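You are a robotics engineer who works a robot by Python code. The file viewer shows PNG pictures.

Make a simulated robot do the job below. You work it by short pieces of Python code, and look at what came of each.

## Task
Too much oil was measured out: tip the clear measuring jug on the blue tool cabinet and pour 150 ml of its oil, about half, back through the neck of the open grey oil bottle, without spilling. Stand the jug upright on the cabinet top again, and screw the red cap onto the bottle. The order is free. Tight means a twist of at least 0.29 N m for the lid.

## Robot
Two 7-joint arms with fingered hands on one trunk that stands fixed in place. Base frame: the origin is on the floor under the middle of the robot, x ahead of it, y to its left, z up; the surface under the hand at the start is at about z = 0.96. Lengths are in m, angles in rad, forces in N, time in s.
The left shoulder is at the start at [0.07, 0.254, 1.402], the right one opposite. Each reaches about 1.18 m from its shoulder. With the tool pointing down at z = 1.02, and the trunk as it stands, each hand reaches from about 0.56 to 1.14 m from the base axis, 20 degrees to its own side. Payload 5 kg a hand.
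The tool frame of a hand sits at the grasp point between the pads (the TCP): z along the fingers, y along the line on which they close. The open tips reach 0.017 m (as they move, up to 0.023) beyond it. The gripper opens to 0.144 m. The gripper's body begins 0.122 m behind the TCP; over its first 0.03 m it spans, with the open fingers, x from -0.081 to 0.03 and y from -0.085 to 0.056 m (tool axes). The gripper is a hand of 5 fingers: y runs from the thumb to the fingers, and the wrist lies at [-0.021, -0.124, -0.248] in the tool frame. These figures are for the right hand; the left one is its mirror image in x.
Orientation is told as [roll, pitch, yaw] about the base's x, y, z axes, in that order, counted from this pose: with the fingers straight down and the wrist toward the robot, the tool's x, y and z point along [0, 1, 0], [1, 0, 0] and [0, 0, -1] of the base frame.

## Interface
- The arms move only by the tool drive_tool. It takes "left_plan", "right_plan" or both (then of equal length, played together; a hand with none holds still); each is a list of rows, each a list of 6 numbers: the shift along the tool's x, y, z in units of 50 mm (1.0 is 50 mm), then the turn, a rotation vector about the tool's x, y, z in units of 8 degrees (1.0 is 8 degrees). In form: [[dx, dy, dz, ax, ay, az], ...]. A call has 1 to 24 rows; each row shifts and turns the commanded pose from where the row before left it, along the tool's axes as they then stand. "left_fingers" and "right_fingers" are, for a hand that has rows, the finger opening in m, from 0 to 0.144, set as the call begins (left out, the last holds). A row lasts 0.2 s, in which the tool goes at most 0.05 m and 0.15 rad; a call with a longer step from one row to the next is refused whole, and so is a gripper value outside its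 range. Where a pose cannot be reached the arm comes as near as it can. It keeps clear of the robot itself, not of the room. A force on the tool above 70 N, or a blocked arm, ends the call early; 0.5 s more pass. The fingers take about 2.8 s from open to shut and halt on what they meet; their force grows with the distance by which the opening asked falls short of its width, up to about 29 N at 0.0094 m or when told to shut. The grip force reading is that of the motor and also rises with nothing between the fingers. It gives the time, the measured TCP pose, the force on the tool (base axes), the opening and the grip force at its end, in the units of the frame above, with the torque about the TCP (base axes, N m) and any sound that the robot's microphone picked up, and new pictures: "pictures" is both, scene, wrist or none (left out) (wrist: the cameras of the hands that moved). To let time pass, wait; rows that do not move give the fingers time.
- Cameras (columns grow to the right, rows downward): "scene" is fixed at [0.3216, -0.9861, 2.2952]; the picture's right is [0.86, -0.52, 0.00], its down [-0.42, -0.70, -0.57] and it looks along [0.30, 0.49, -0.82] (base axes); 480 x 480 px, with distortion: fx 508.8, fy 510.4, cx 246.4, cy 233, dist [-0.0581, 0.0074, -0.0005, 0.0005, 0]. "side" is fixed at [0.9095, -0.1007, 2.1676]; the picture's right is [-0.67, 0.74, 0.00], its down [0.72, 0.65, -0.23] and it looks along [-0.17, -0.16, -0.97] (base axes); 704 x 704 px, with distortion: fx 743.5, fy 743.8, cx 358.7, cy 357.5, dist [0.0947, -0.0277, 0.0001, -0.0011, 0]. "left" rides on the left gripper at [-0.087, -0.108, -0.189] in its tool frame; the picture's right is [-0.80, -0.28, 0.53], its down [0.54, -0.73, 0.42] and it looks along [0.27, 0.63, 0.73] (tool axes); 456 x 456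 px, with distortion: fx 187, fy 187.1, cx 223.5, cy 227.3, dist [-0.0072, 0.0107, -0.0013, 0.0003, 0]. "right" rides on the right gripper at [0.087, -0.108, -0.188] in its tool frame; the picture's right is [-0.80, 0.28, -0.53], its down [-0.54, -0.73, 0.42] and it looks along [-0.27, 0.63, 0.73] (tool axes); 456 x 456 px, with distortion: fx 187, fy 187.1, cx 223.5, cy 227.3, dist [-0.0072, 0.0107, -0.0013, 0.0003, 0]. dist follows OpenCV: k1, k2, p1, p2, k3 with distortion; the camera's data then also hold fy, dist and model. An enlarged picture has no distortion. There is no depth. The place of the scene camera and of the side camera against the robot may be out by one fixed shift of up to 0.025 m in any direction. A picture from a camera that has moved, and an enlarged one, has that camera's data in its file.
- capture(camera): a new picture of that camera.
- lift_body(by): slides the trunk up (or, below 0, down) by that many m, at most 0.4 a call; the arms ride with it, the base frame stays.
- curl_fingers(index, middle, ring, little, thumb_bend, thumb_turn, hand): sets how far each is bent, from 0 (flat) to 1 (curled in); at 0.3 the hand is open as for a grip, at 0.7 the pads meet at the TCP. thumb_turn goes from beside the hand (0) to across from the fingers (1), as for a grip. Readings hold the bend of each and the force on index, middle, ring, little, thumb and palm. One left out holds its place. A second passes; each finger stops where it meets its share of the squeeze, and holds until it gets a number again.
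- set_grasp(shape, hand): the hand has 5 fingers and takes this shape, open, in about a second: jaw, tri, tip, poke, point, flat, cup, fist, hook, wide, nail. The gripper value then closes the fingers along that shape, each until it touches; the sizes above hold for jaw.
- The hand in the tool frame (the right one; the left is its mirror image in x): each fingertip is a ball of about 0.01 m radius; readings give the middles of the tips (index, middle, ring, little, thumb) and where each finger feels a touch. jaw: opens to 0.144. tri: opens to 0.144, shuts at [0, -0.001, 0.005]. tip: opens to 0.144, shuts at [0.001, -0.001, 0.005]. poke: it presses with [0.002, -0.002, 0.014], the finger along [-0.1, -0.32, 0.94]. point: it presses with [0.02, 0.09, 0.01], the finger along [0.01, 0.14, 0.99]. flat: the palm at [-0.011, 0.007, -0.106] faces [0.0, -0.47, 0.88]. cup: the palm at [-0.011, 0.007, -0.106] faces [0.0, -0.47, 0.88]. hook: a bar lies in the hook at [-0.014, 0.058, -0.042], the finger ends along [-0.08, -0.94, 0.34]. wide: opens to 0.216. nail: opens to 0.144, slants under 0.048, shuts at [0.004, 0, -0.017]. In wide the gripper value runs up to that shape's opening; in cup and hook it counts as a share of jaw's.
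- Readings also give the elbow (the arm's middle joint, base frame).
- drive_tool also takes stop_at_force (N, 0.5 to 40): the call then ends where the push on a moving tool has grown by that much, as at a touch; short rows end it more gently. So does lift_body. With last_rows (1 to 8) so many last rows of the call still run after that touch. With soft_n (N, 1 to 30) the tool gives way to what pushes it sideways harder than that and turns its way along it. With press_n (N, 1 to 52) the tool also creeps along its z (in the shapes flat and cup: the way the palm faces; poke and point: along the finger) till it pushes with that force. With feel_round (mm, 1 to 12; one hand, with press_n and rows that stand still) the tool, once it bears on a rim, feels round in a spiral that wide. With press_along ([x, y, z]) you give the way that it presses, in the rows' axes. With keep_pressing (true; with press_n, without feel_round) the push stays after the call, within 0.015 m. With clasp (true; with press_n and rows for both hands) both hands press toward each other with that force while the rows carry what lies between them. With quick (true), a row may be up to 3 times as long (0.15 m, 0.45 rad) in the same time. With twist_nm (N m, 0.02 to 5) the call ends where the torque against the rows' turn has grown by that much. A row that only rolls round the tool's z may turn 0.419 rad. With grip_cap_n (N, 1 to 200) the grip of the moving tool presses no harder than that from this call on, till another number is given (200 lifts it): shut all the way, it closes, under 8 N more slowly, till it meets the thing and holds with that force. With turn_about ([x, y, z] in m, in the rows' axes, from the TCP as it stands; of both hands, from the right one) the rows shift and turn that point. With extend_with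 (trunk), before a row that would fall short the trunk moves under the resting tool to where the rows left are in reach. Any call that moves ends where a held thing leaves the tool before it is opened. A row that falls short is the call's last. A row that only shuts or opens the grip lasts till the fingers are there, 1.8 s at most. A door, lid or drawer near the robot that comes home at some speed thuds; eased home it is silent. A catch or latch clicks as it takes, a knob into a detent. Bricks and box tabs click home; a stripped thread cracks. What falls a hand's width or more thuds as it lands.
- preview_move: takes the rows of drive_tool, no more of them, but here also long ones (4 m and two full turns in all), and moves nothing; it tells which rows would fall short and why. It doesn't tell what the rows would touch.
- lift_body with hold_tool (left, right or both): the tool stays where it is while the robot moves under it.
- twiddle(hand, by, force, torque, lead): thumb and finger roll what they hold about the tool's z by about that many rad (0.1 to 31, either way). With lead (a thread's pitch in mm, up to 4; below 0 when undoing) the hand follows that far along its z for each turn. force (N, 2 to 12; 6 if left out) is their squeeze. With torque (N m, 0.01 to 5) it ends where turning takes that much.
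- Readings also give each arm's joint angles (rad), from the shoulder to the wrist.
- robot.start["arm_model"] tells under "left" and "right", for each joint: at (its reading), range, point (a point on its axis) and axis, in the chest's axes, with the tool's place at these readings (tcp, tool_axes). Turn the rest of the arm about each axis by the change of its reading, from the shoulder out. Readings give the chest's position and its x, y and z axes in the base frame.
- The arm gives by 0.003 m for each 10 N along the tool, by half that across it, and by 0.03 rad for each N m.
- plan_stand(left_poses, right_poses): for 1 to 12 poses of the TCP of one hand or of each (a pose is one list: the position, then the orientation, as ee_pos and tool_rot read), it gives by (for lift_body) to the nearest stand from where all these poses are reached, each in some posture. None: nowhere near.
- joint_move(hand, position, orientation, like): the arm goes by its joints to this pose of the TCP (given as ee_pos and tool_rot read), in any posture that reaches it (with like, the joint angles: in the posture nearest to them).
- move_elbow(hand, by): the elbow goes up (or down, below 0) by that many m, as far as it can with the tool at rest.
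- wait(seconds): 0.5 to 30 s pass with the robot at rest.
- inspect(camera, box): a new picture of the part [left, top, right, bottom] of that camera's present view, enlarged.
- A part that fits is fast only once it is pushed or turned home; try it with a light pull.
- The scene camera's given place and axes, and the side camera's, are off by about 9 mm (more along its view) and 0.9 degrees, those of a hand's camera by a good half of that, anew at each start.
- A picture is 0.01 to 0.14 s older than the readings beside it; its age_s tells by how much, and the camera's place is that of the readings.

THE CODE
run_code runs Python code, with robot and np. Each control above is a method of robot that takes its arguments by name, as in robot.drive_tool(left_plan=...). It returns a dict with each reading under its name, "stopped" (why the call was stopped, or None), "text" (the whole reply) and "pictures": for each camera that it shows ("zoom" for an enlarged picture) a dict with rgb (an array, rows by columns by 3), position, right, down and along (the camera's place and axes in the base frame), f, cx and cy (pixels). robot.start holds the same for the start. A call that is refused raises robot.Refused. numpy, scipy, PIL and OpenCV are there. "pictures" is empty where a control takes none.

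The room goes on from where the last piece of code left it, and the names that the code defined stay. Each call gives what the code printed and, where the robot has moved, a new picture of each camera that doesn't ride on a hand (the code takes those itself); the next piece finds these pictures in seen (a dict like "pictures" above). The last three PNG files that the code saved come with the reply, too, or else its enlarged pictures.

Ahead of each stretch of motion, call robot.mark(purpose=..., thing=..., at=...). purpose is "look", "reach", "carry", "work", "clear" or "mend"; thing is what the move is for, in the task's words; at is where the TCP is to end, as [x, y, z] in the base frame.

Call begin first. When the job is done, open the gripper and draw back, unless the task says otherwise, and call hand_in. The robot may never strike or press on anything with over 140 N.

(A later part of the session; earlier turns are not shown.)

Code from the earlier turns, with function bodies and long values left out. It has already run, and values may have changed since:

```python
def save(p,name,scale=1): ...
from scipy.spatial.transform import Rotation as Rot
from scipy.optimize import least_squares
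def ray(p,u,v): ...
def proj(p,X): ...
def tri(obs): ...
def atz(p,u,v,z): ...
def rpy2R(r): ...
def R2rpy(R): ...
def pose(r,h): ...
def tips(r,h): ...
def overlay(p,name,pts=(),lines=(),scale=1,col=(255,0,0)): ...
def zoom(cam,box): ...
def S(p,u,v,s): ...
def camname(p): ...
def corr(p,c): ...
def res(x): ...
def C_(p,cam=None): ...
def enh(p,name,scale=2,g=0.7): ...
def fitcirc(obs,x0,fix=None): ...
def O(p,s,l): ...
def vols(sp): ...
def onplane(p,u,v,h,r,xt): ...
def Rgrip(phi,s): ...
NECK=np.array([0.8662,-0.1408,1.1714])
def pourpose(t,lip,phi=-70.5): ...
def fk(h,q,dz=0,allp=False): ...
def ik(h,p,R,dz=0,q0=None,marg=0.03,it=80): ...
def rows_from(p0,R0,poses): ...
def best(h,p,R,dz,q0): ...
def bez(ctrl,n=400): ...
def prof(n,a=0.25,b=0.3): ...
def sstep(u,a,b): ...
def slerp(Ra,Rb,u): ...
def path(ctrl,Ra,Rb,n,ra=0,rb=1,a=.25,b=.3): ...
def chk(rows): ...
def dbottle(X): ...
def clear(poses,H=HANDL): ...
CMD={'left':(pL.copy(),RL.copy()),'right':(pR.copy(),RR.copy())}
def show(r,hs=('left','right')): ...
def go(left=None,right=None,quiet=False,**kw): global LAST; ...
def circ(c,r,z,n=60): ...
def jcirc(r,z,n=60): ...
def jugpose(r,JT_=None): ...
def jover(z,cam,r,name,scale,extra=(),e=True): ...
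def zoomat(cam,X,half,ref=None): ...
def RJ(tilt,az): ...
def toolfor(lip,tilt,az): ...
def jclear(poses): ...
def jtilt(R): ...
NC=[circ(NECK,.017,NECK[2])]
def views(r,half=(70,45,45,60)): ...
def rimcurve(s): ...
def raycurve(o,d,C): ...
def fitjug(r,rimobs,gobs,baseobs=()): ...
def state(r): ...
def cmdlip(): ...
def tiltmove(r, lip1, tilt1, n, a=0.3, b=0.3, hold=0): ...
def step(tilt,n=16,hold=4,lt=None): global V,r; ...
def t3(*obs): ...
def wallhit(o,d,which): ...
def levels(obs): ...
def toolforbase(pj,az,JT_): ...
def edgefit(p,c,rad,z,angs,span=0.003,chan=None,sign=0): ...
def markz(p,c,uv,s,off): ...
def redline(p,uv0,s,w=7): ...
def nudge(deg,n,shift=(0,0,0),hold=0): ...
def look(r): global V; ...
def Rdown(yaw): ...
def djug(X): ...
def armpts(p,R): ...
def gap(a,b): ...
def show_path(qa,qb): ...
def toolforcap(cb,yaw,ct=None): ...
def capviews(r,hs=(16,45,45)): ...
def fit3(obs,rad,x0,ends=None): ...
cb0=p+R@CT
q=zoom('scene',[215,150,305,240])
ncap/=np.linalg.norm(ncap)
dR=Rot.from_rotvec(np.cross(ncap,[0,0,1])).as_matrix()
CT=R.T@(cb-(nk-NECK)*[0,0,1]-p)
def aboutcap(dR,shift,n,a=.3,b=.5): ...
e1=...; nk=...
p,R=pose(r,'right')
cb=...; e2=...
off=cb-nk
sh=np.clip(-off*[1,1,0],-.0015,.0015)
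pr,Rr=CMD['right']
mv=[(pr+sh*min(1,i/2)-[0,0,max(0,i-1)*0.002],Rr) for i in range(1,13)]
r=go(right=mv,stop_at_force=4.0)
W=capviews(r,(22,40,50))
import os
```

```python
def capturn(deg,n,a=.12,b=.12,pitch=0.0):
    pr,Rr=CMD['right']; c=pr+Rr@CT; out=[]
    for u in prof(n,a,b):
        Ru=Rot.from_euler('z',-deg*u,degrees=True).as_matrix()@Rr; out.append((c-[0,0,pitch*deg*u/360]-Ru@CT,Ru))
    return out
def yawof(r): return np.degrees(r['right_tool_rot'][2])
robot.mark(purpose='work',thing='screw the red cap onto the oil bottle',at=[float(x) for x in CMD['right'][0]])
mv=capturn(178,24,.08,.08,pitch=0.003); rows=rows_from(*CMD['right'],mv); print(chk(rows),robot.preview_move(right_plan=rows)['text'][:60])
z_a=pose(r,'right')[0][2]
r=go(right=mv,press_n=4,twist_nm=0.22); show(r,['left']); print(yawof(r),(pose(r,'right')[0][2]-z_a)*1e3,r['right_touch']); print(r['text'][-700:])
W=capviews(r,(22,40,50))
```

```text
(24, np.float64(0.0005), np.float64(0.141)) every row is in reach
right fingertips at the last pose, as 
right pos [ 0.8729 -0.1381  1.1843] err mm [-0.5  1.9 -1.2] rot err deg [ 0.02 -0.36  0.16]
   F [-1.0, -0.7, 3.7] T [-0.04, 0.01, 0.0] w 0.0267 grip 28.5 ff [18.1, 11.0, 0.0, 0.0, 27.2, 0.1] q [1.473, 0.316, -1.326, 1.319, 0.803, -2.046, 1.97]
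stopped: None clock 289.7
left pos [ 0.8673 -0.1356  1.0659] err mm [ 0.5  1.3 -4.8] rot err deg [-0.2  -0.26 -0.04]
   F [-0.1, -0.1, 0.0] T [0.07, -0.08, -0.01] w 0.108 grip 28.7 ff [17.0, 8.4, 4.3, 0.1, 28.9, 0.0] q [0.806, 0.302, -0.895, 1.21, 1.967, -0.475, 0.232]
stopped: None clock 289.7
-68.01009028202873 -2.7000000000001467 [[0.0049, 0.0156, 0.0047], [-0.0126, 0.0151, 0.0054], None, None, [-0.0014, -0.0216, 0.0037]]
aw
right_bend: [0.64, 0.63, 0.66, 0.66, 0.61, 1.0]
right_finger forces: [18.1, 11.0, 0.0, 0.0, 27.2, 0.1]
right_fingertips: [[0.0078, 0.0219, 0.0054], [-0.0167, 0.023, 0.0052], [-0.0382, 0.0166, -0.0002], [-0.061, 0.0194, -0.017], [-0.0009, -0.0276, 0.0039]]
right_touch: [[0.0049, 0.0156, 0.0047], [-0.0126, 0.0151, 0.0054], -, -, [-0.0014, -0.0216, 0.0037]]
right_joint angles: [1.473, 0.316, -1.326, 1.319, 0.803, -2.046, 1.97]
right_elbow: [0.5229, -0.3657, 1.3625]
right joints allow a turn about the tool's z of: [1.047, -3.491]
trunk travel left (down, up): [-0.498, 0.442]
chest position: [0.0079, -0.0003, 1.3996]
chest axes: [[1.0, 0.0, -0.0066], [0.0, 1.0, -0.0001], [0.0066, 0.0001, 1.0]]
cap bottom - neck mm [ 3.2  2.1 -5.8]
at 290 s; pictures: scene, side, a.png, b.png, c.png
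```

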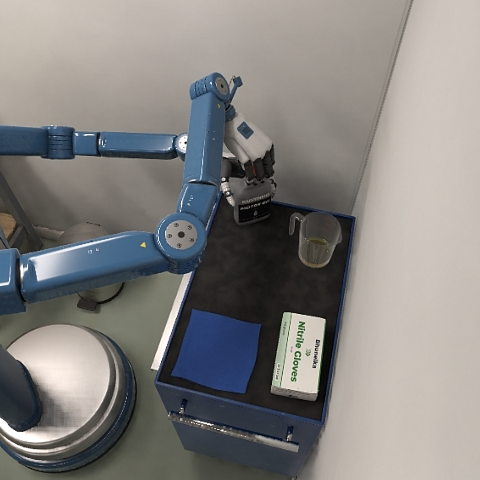

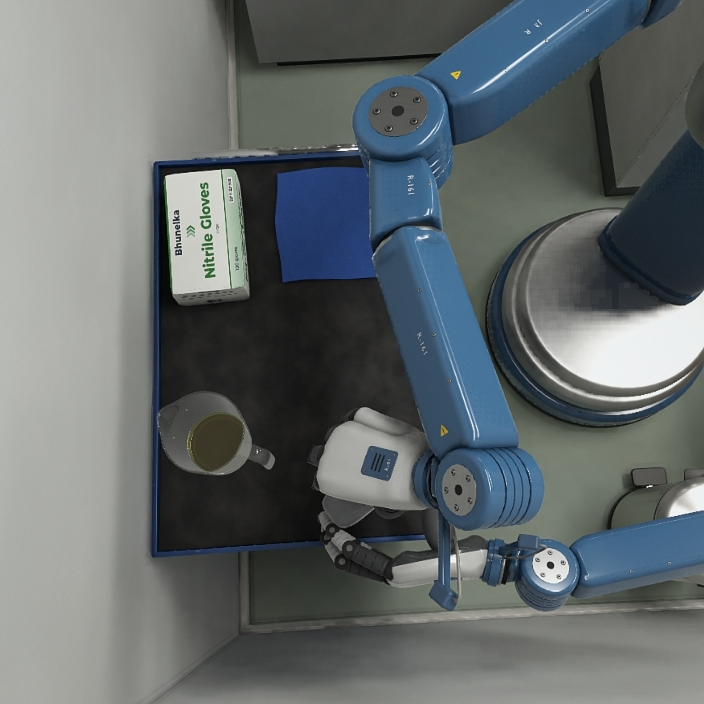

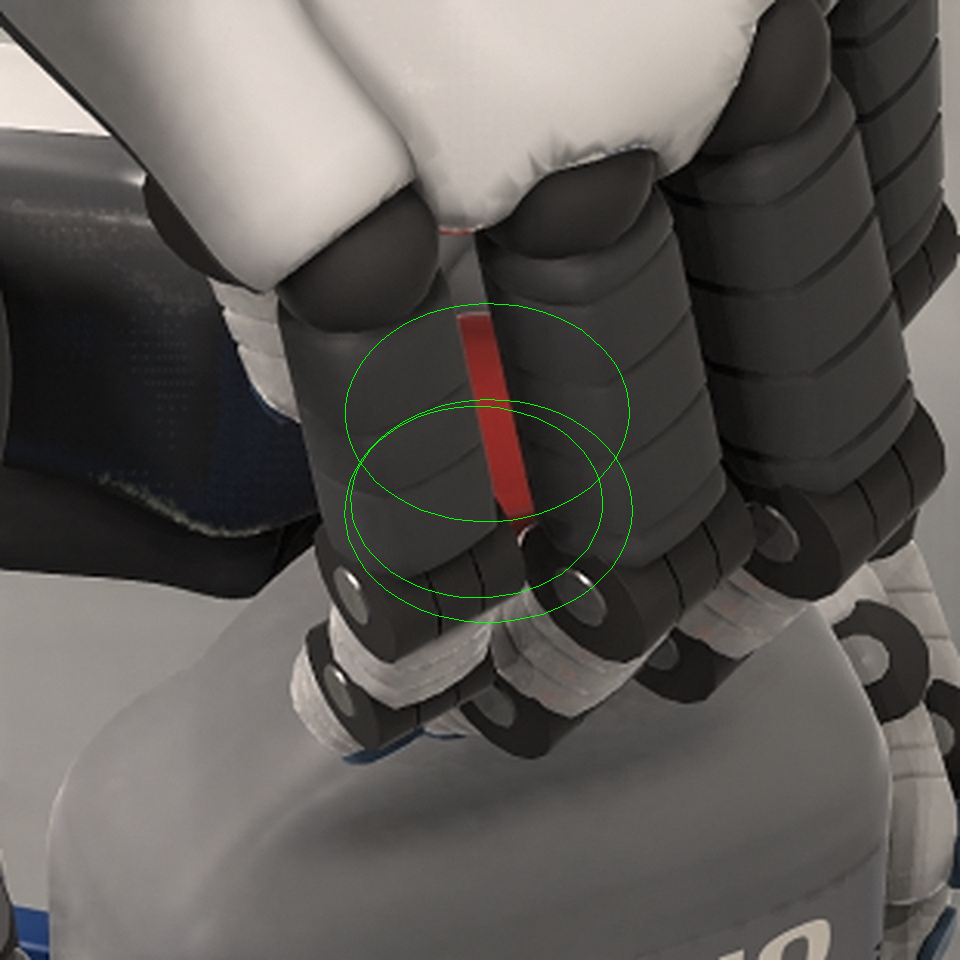

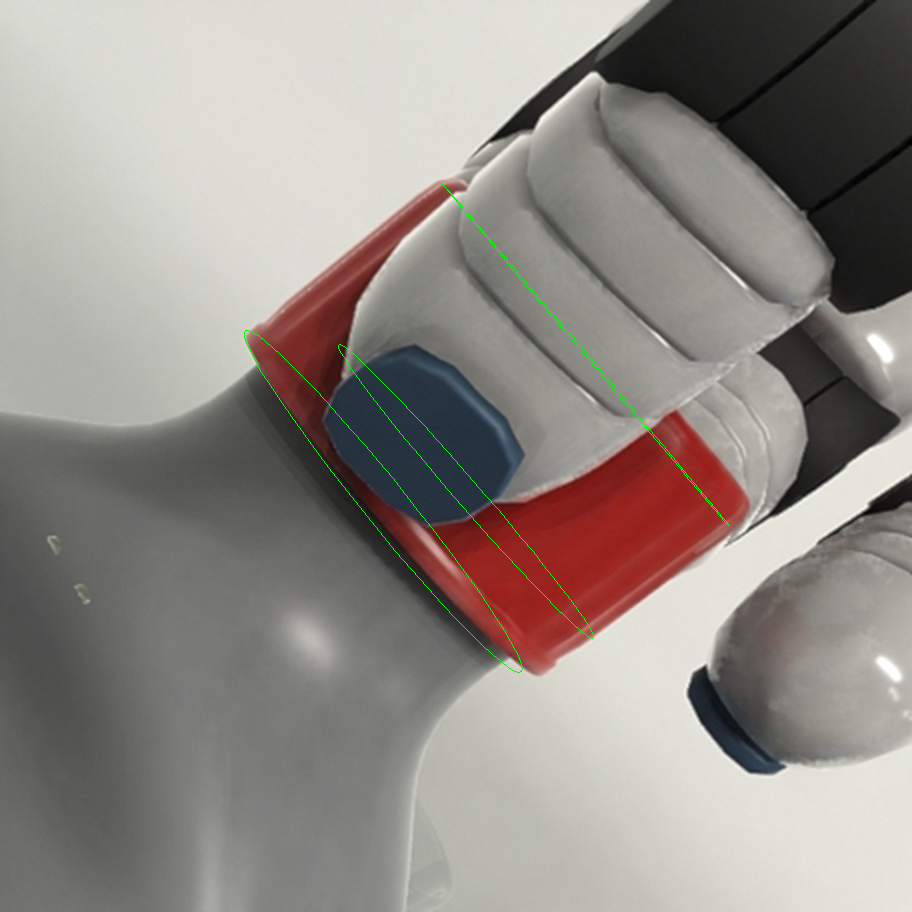

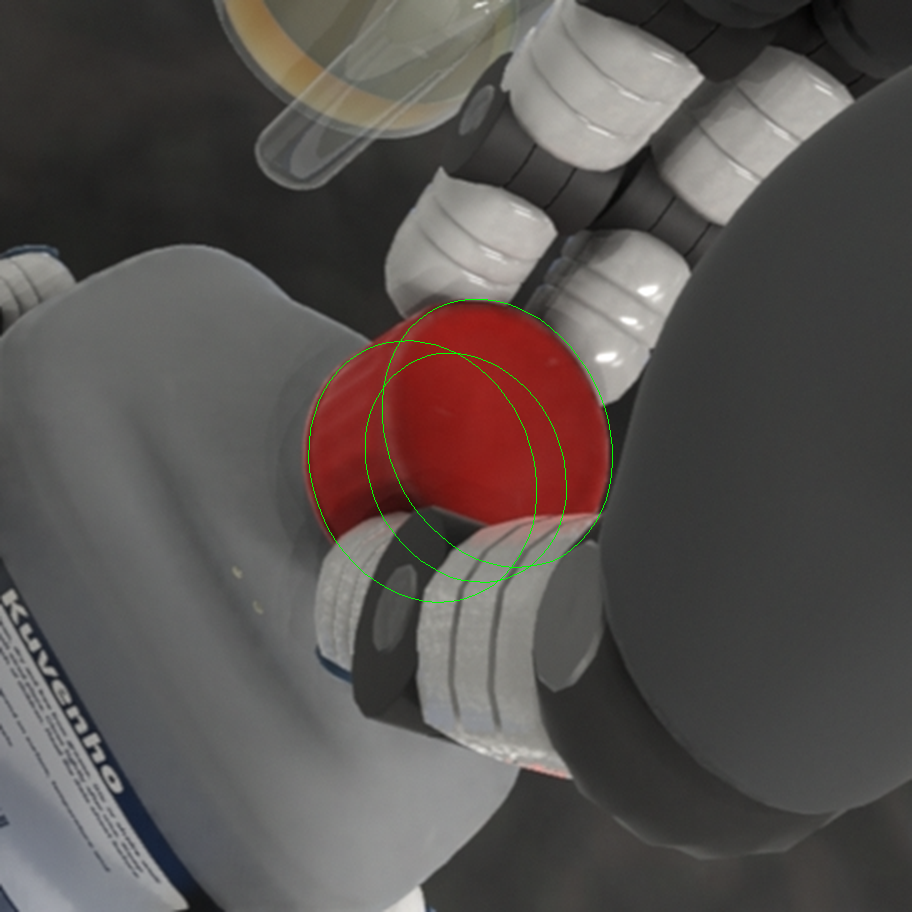

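```python
W=capviews(r,(22,40,50))
p,R=pose(r,'right'); print(p+R@CT, NECK)
```

```text
cap bottom - neck mm [ 3.2  2.1 -5.8]
[ 0.8694 -0.1387  1.1656] [ 0.8662 -0.1408  1.1714]
at 290 s; pictures: a.png, b.png, c.png
```

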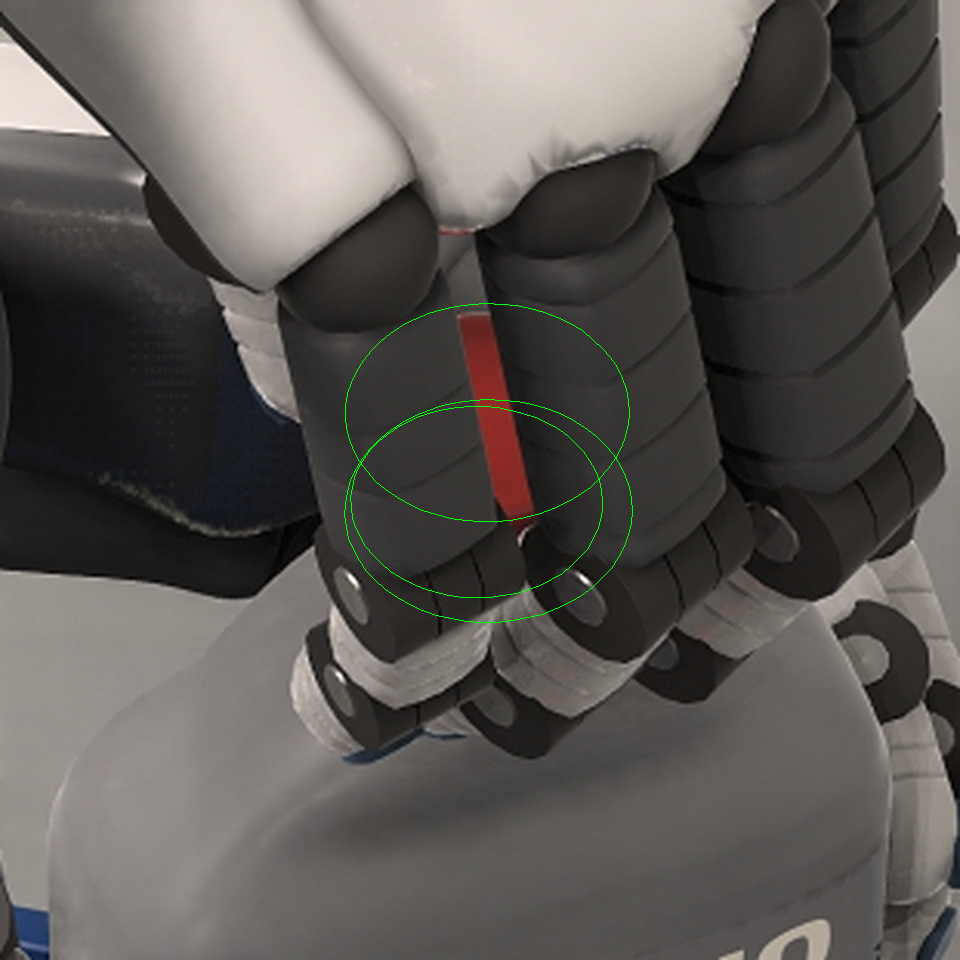

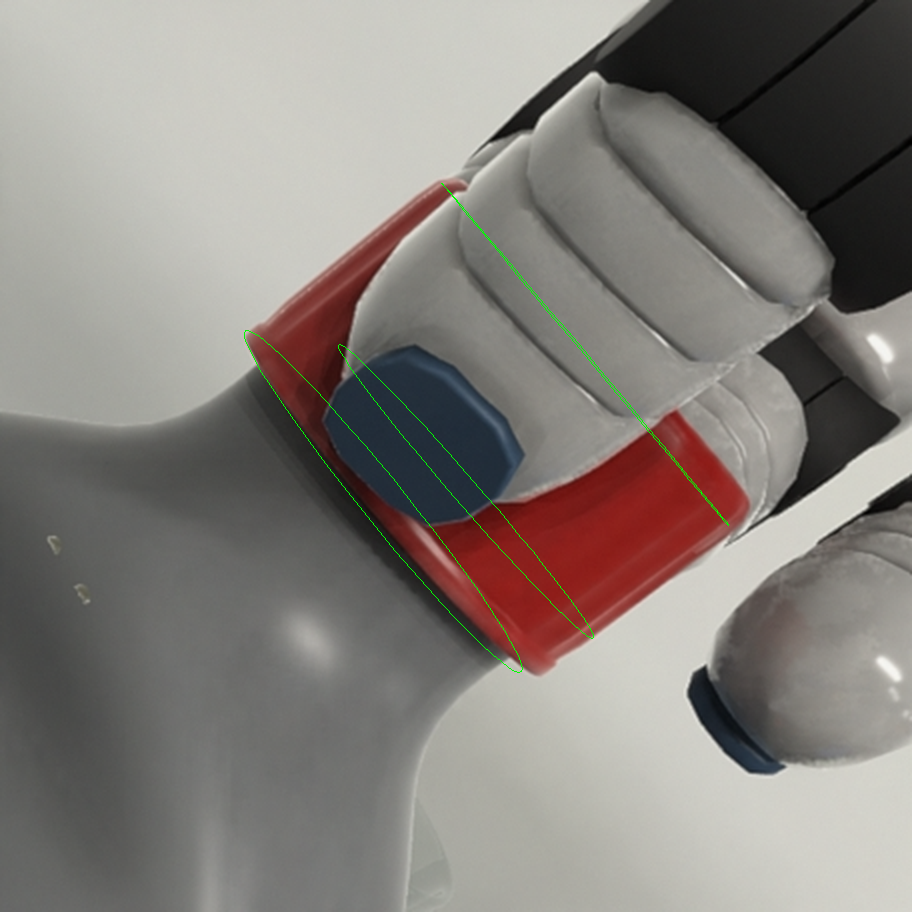

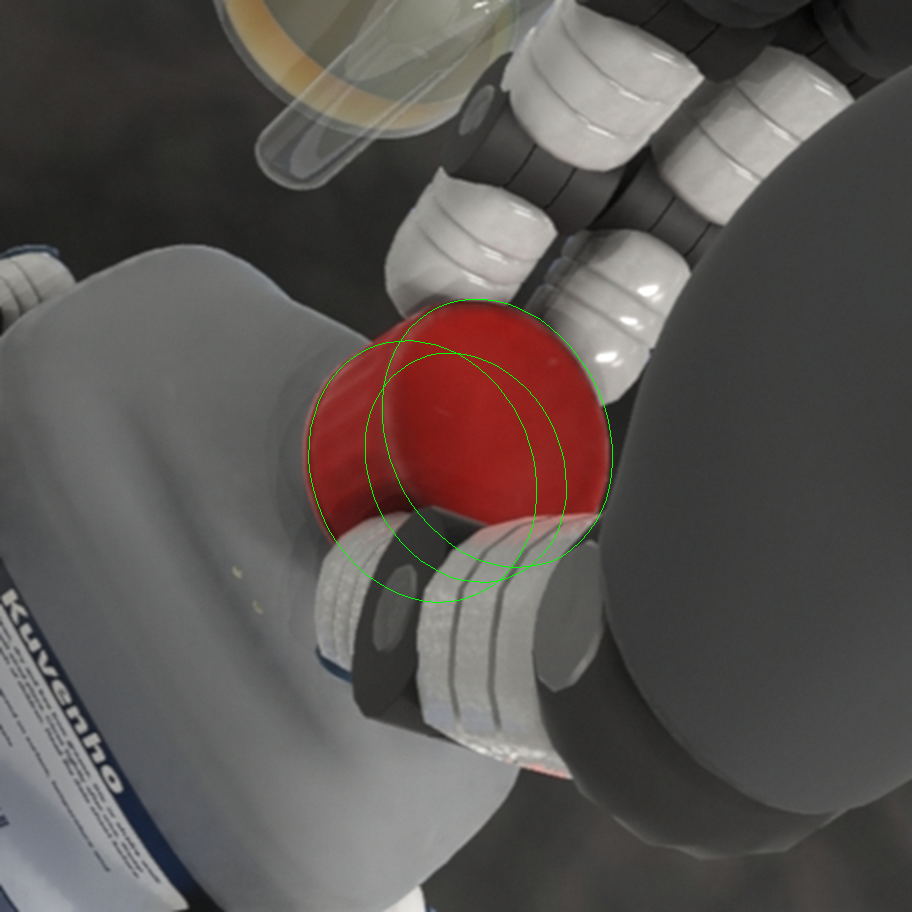

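```python
pr,Rr=CMD['right']
back=capturn(-168,23,.1,.1)
# small re-centring on the way (toward the neck's rest place), 1 mm up
back=[(p+np.array([-0.001,-0.0005,0.0005])*u,R) for (p,R),u in zip(back,prof(23))]
ps=[(pr,Rr)]+back
rows=np.array(rows_from(pr,Rr,ps)); print(np.abs(rows[:,3:]).max()*8, np.linalg.norm(rows[:,:3],axis=1).max()*50)
print(robot.preview_move(right_plan=rows.tolist())['text'][:600])
robot.mark(purpose='work',thing='red cap: fresh grip for the next clockwise stroke',at=[float(x) for x in ps[-1][0]])
r=go(right=ps,right_fingers=0.062)
print(yawof(r), r['right_fingertips'])
W=capviews(r,(22,40,50))
```

```text
8.098259619361563 0.5806280655948081
every row is in reach
right fingertips at the last pose, as now bent (base frame): [[0.853, -0.119, 1.179], [0.876, -0.114, 1.179], [0.9, -0.116, 1.183], [0.922, -0.109, 1.2], [0.87, -0.167, 1.18]]
right pos [ 0.8647 -0.1386  1.1837] err mm [-0.5  2.4 -2.3] rot err deg [-0.3  -0.29  0.2 ]
   F [0.4, -0.5, -0.1] T [0.0, 0.0, 0.0] w 0.0626 grip 0.0 ff [0.1, 0.0, 0.0, 0.0, 0.0, 0.1] q [1.466, 0.433, -1.222, 0.948, 1.925, -1.559, -1.211]
stopped: None clock 296.4
100.03843102984173 [[0.0076, 0.0411, 0.0065], [-0.0162, 0.0414, 0.0042], [-0.0389, 0.0422, 0.0001], [-0.061, 0.0442, -0.0169], [-0.0001, -0.0427, 0.0037]]
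cap bottom - neck mm [ 2.2  2.  -6.3]
at 296 s; pictures: scene, side, a.png, b.png, c.png
```

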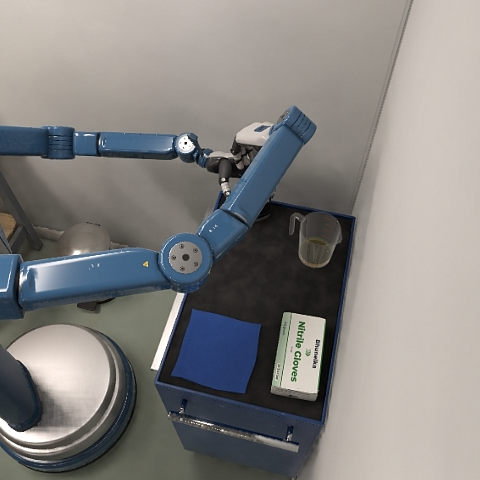

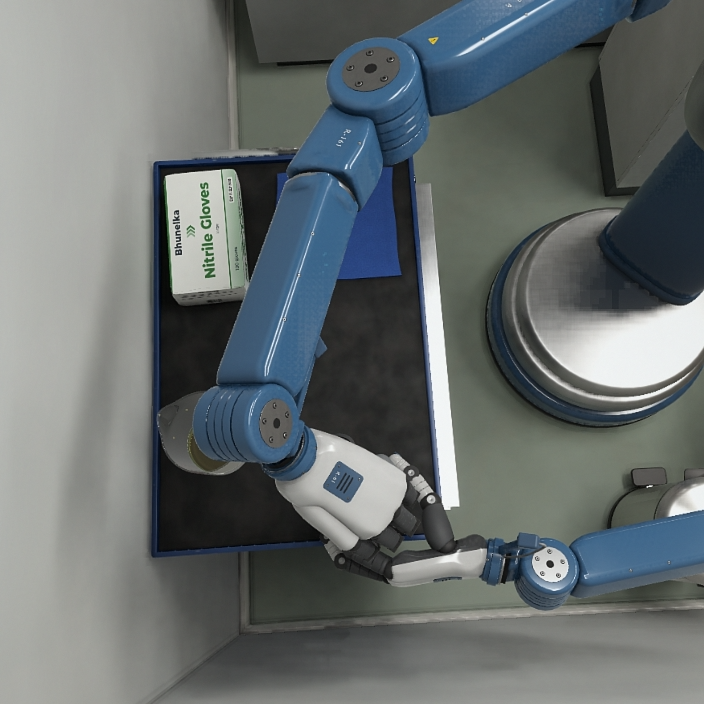

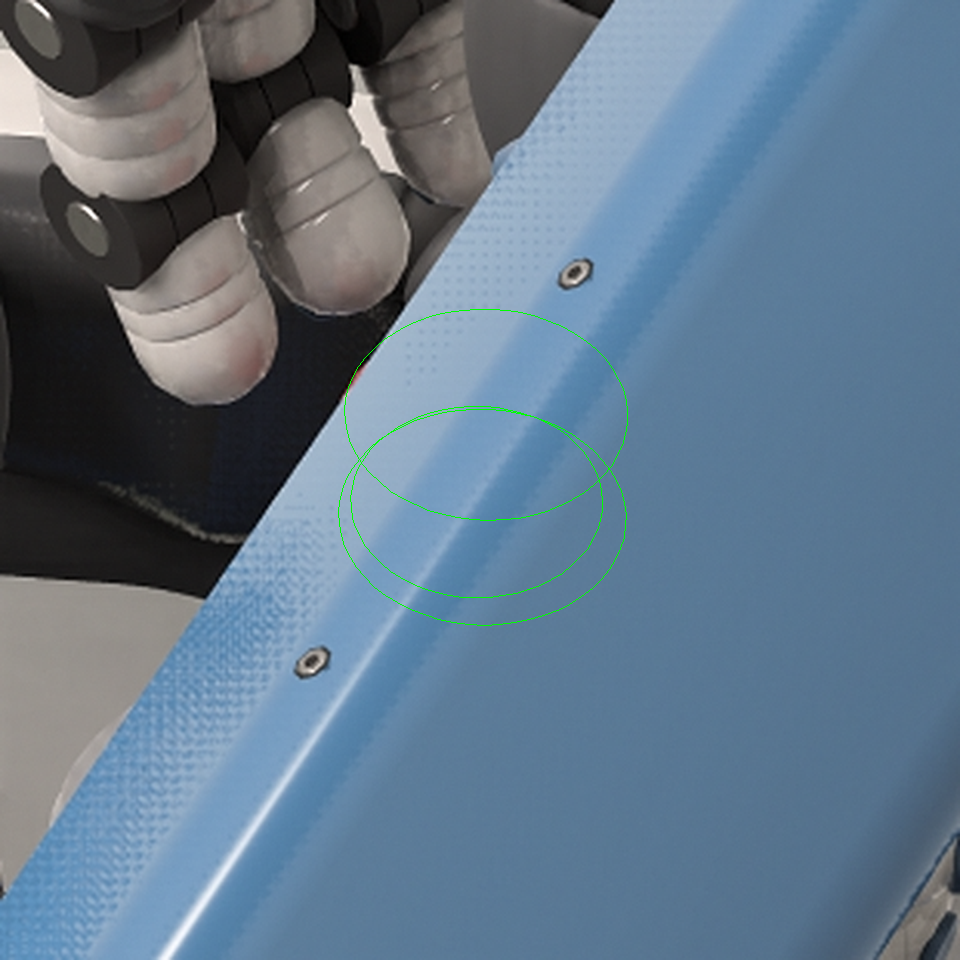

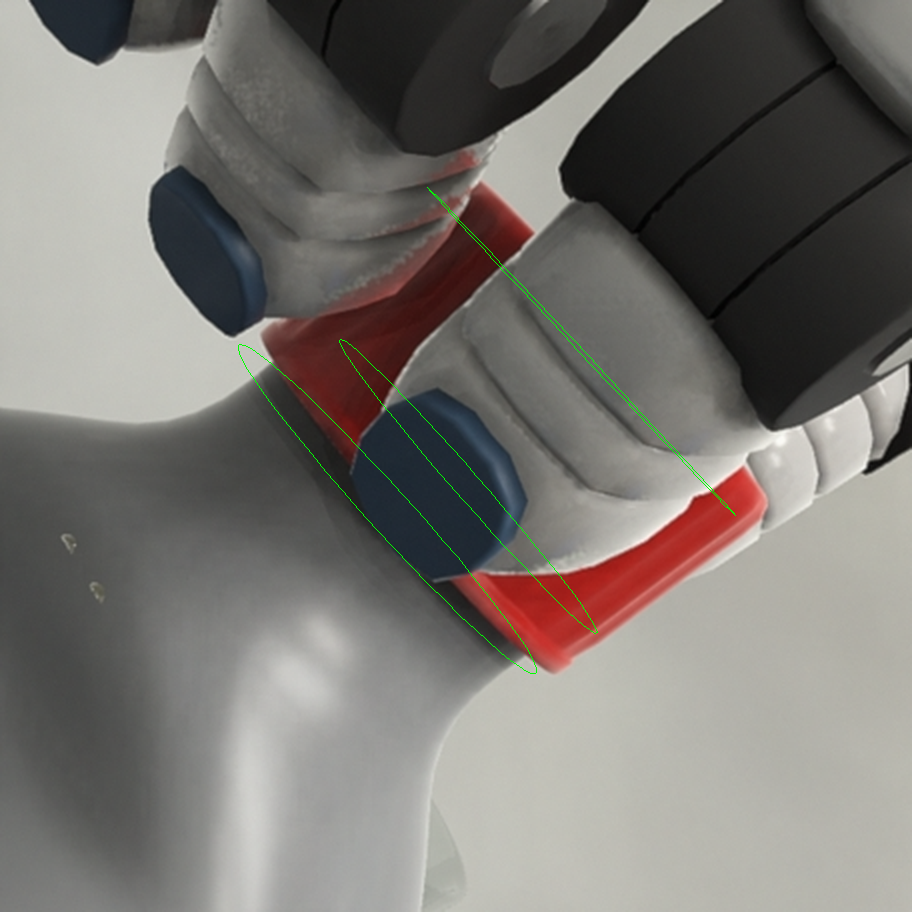

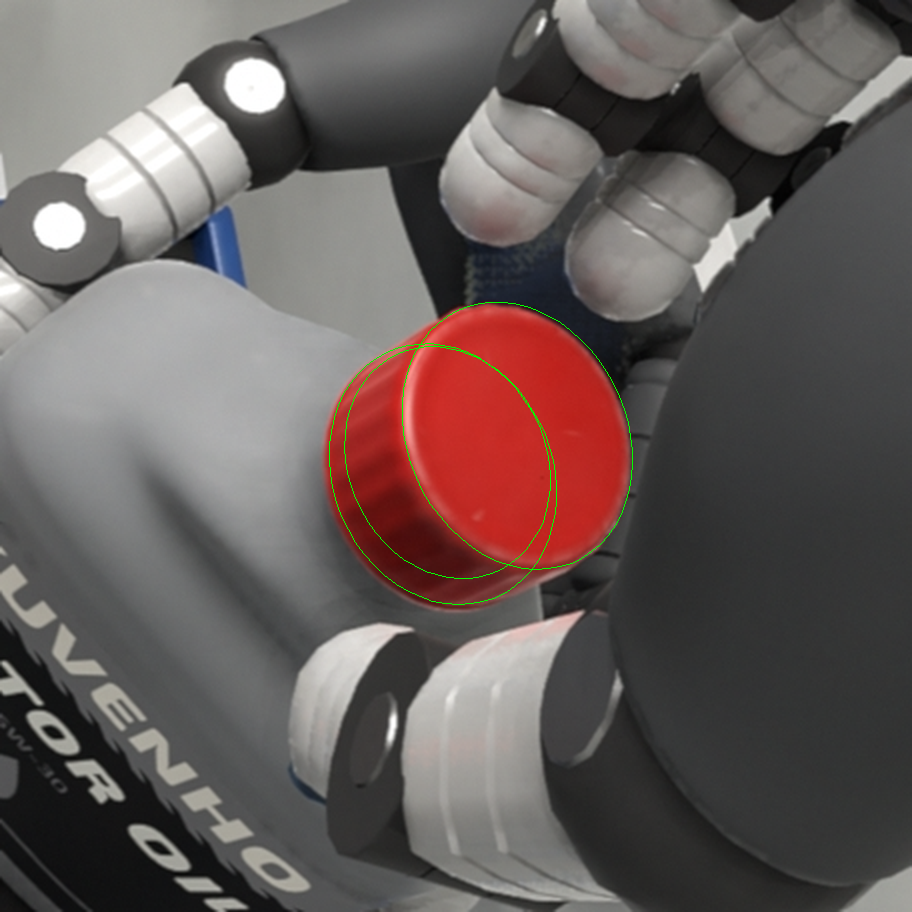

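```python
pr,Rr=CMD['right']
def capseq(steps,pitch=0.0):
    pr,Rr=CMD['right']; c=pr+Rr@CT; out=[]
    for d in np.cumsum(steps):
        Ru=Rot.from_euler('z',-d,degrees=True).as_matrix()@Rr; out.append((c-[0,0,pitch*d/360]-Ru@CT,Ru))
    return out
steps=[3,6]+[7.5]*9+[6.5,5.5]+[5]*11
print(sum(steps),len(steps))
ps=capseq(steps)
robot.mark(purpose='work',thing='screw the red cap onto the bottle',at=[float(x) for x in ps[-1][0]])
r=go(right=[(pr,Rr)],right_fingers=0.0)
print(r['right_touch'])
if not r['stopped'] and r['right_gripper_width']>0.02 and r['right_grip_force']>20:
    r=go(right=ps,press_n=3,twist_nm=0.17)
    print(yawof(r), r['right_touch'], 'left T',r['left_ft_torque'],r['left_ft_force'])
    print(r['text'][:500])
W=capviews(r,(22,40,50))
```

```text
143.5 24
right pos [ 0.8646 -0.1382  1.1839] err mm [-0.6  2.8 -2.1] rot err deg [-0.3  -0.29  0.2 ]
   F [-0.4, 1.0, 0.4] T [-0.03, 0.01, -0.03] w 0.0307 grip 21.0 ff [0.6, 0.7, 0.0, 0.0, 0.6, 0.1] q [1.466, 0.431, -1.222, 0.949, 1.925, -1.559, -1.21]
stopped: None clock 298.1
[[0.0049, 0.0159, 0.0066], [-0.0118, 0.0165, 0.006], None, None, [-0.0016, -0.0209, 0.0042]]
right pos [ 0.8656 -0.1346  1.1835] err mm [0. 0. 0.] rot err deg [0. 0. 0.]
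   F [-0.5, 1.1, 0.7] T [0.0, -0.03, 0.24] w 0.0286 grip 28.9 ff [18.5, 7.9, 0.0, 0.0, 25.1, 0.0] q [1.477, 0.653, -1.361, 1.62, 1.047, -1.241, 0.824]
stopped: stopped in row 15 (right hand): the torque grew by the amount asked; the commanded pose is now the measured one clock 301.6
10.198648753328653 [[0.0063, 0.0176, 0.0049], [-0.0123, 0.0187, 0.0064], None, None, [-0.0028, -0.0175, 0.0033]] left T [0.01, -0.01, -0.21] [1.4, 1.0, 0.8]
clock: 301.6
left_ee_pos: [0.8664, -0.1368, 1.0668]
left_tool_rot: [-1.394, -0.003, -0.175]
left_ft_force: [1.4, 1.0, 0.8]
left_ft_torque: [0.01, -0.01, -0.21]
left_gripper_width: 0.1056
left_grip_force: 28.6
left_shape: jaw
left_bend: [0.38, 0.38, 0.38, 0.42, 0.44, 0.99]
left_finger forces: [17.8, 8.8, 3.2, 0.0, 28.2, 0.0]
left_fingertips: [[-0.007, 0.0666, 0.0054], [0.0147, 0.0681, 0.0052], [0.039, 0.0677, 0.0002], [0.06, 0.0644, -0.0193], [0.0014, -0.0627, 0.0047]]
left_touch: [[-0.0078, 0.06
cap bottom - neck mm [-0.6  2.6 -6.6]
at 302 s; pictures: scene, side, a.png, b.png, c.png
```

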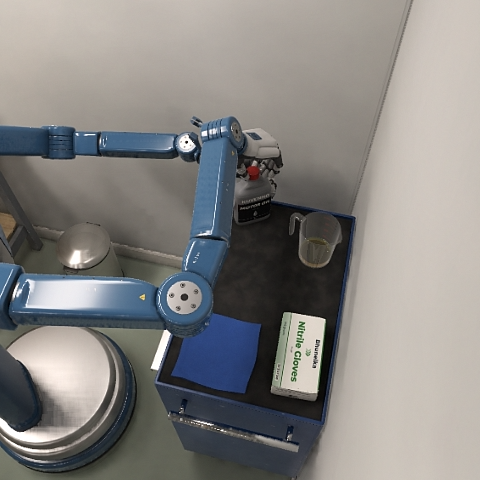

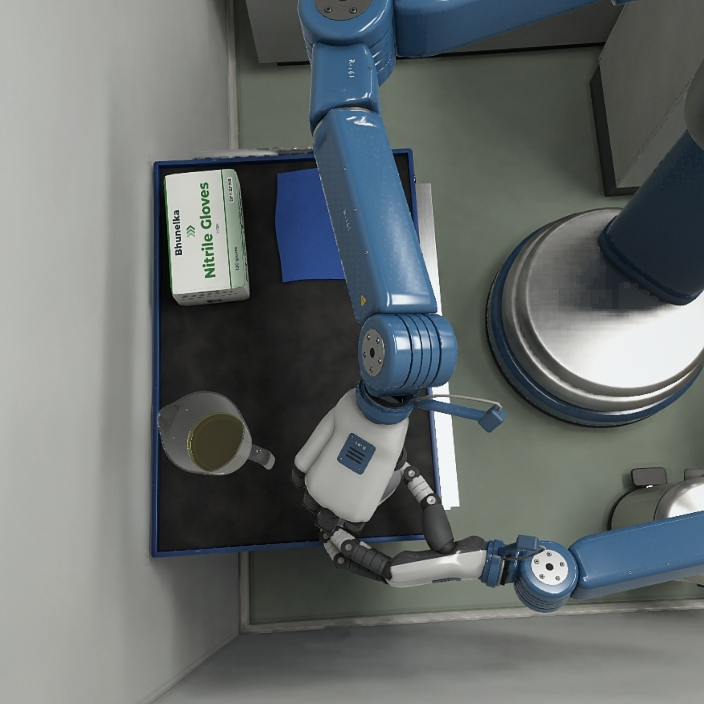

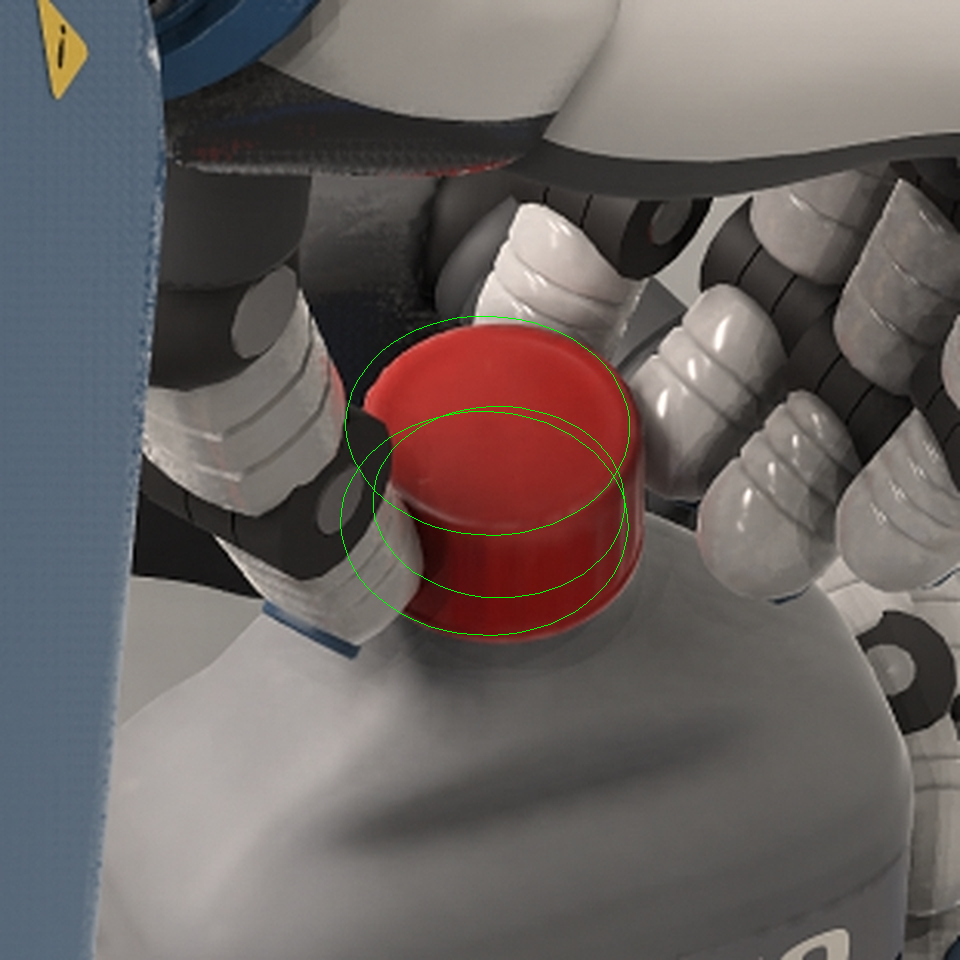

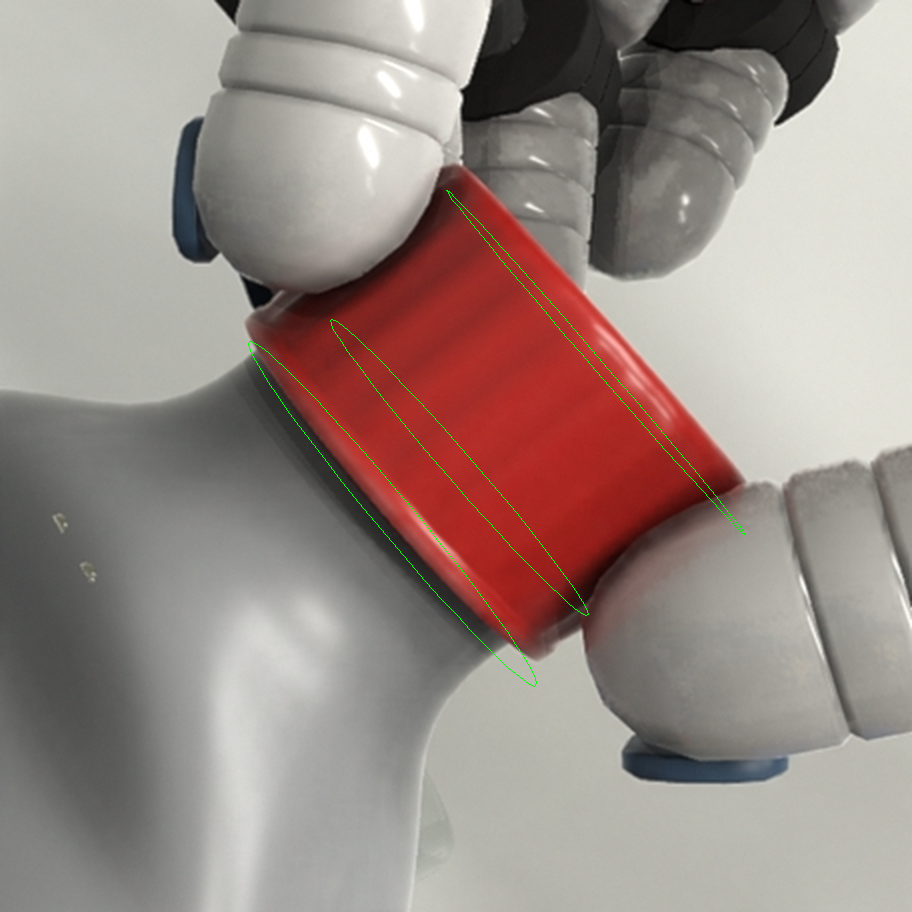

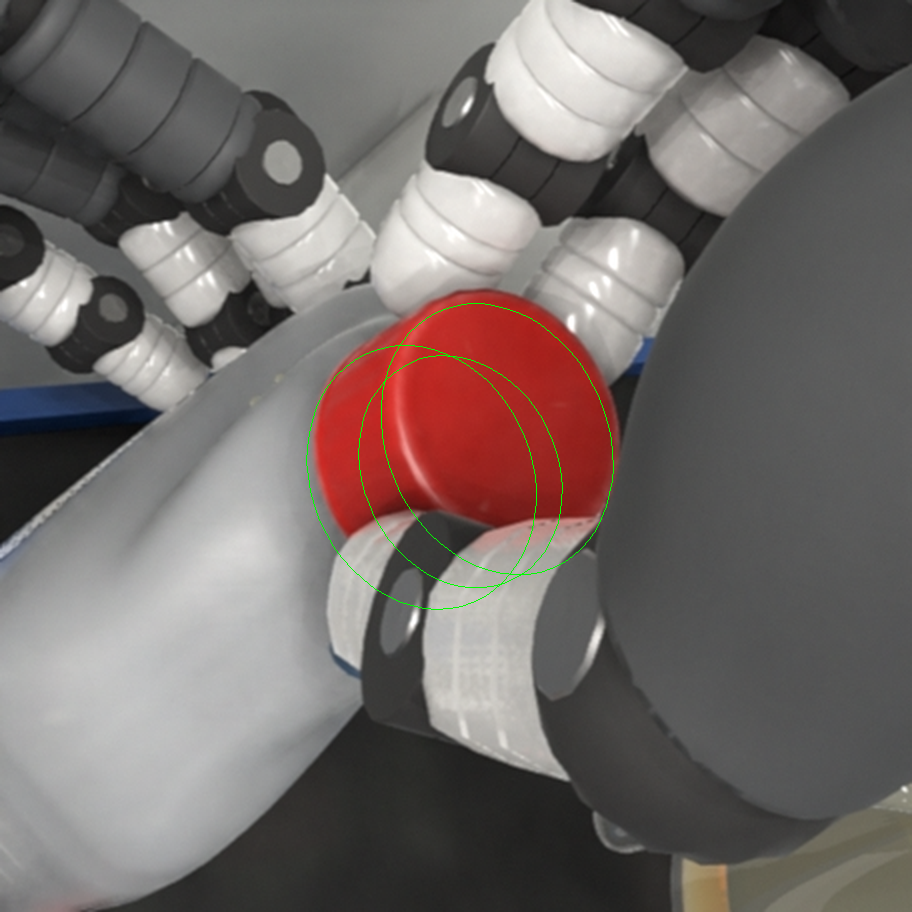

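```python
ps=capseq([1.5]*16)
robot.mark(purpose='work',thing='tighten the red cap',at=[float(x) for x in ps[-1][0]])
r=go(right=ps,press_n=3,twist_nm=0.17)
print(yawof(r), r['right_touch'], 'left T',r['left_ft_torque'],r['left_ft_force'], r['left_tool_rot'])
print([k for k in r if 'sound' in k.lower() or 'mic' in k.lower() or 'hear' in k.lower()])
print(r['text'][-900:])
W=capviews(r,(22,40,50))
```

```text
right pos [ 0.8677 -0.1336  1.1806] err mm [0. 0. 0.] rot err deg [0. 0. 0.]
   F [-3.1, 1.2, 1.4] T [0.04, -0.04, 0.43] w 0.0286 grip 29.5 ff [21.0, 7.4, 0.1, 0.0, 25.4, 0.0] q [1.477, 0.641, -1.363, 1.621, 1.012, -1.281, 0.904]
stopped: stopped in row 4 (right hand): the torque grew by the amount asked; the commanded pose is now the measured one clock 303.2
6.130648407899808 [[0.006, 0.0171, 0.0056], [-0.0119, 0.0177, 0.005], None, None, [-0.0021, -0.0194, 0.003]] left T [-0.01, 0.03, -0.4] [1.8, -0.6, 0.1] [-1.394, -0.004, -0.191]
[]
e: [0.04, -0.04, 0.43]
right_gripper_width: 0.0286
right_grip_force: 29.5
right_shape: jaw
right_bend: [0.63, 0.62, 0.66, 0.66, 0.6, 1.0]
right_finger forces: [21.0, 7.4, 0.1, 0.0, 25.4, 0.0]
right_fingertips: [[0.0078, 0.0236, 0.005], [-0.0157, 0.0251, 0.0049], [-0.039, 0.019, -0.0002], [-0.0607, 0.022, -0.0164], [-0.0022, -0.0268, 0.0028]]
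right_touch: [[0.006, 0.0171, 0.0056], [-0.0119, 0.0177, 0.005], -, -, [-0.0021, -0.0194, 0.003]]
right_joint angles: [1.477, 0.641, -1.363, 1.621, 1.012, -1.281, 0.904]
right_elbow: [0.4648, -0.5066, 1.3679]
right joints allow a turn about the tool's z of: [2.443, -2.269]
trunk travel left (down, up): [-0.498, 0.442]
chest position: [0.0113, -0.0009, 1.398]
chest axes: [[1.0, -0.0001, -0.0068], [0.0001, 1.0, 0.0008], [0.0068, -0.0008, 1.0]]
stopped in row 4 (right hand): the torque grew by the amount asked; the commanded pose is now the measured one
cap bottom - neck mm [ 1.2  3.6 -9.5]
at 303 s; pictures: scene, side, a.png, b.png, c.png
```

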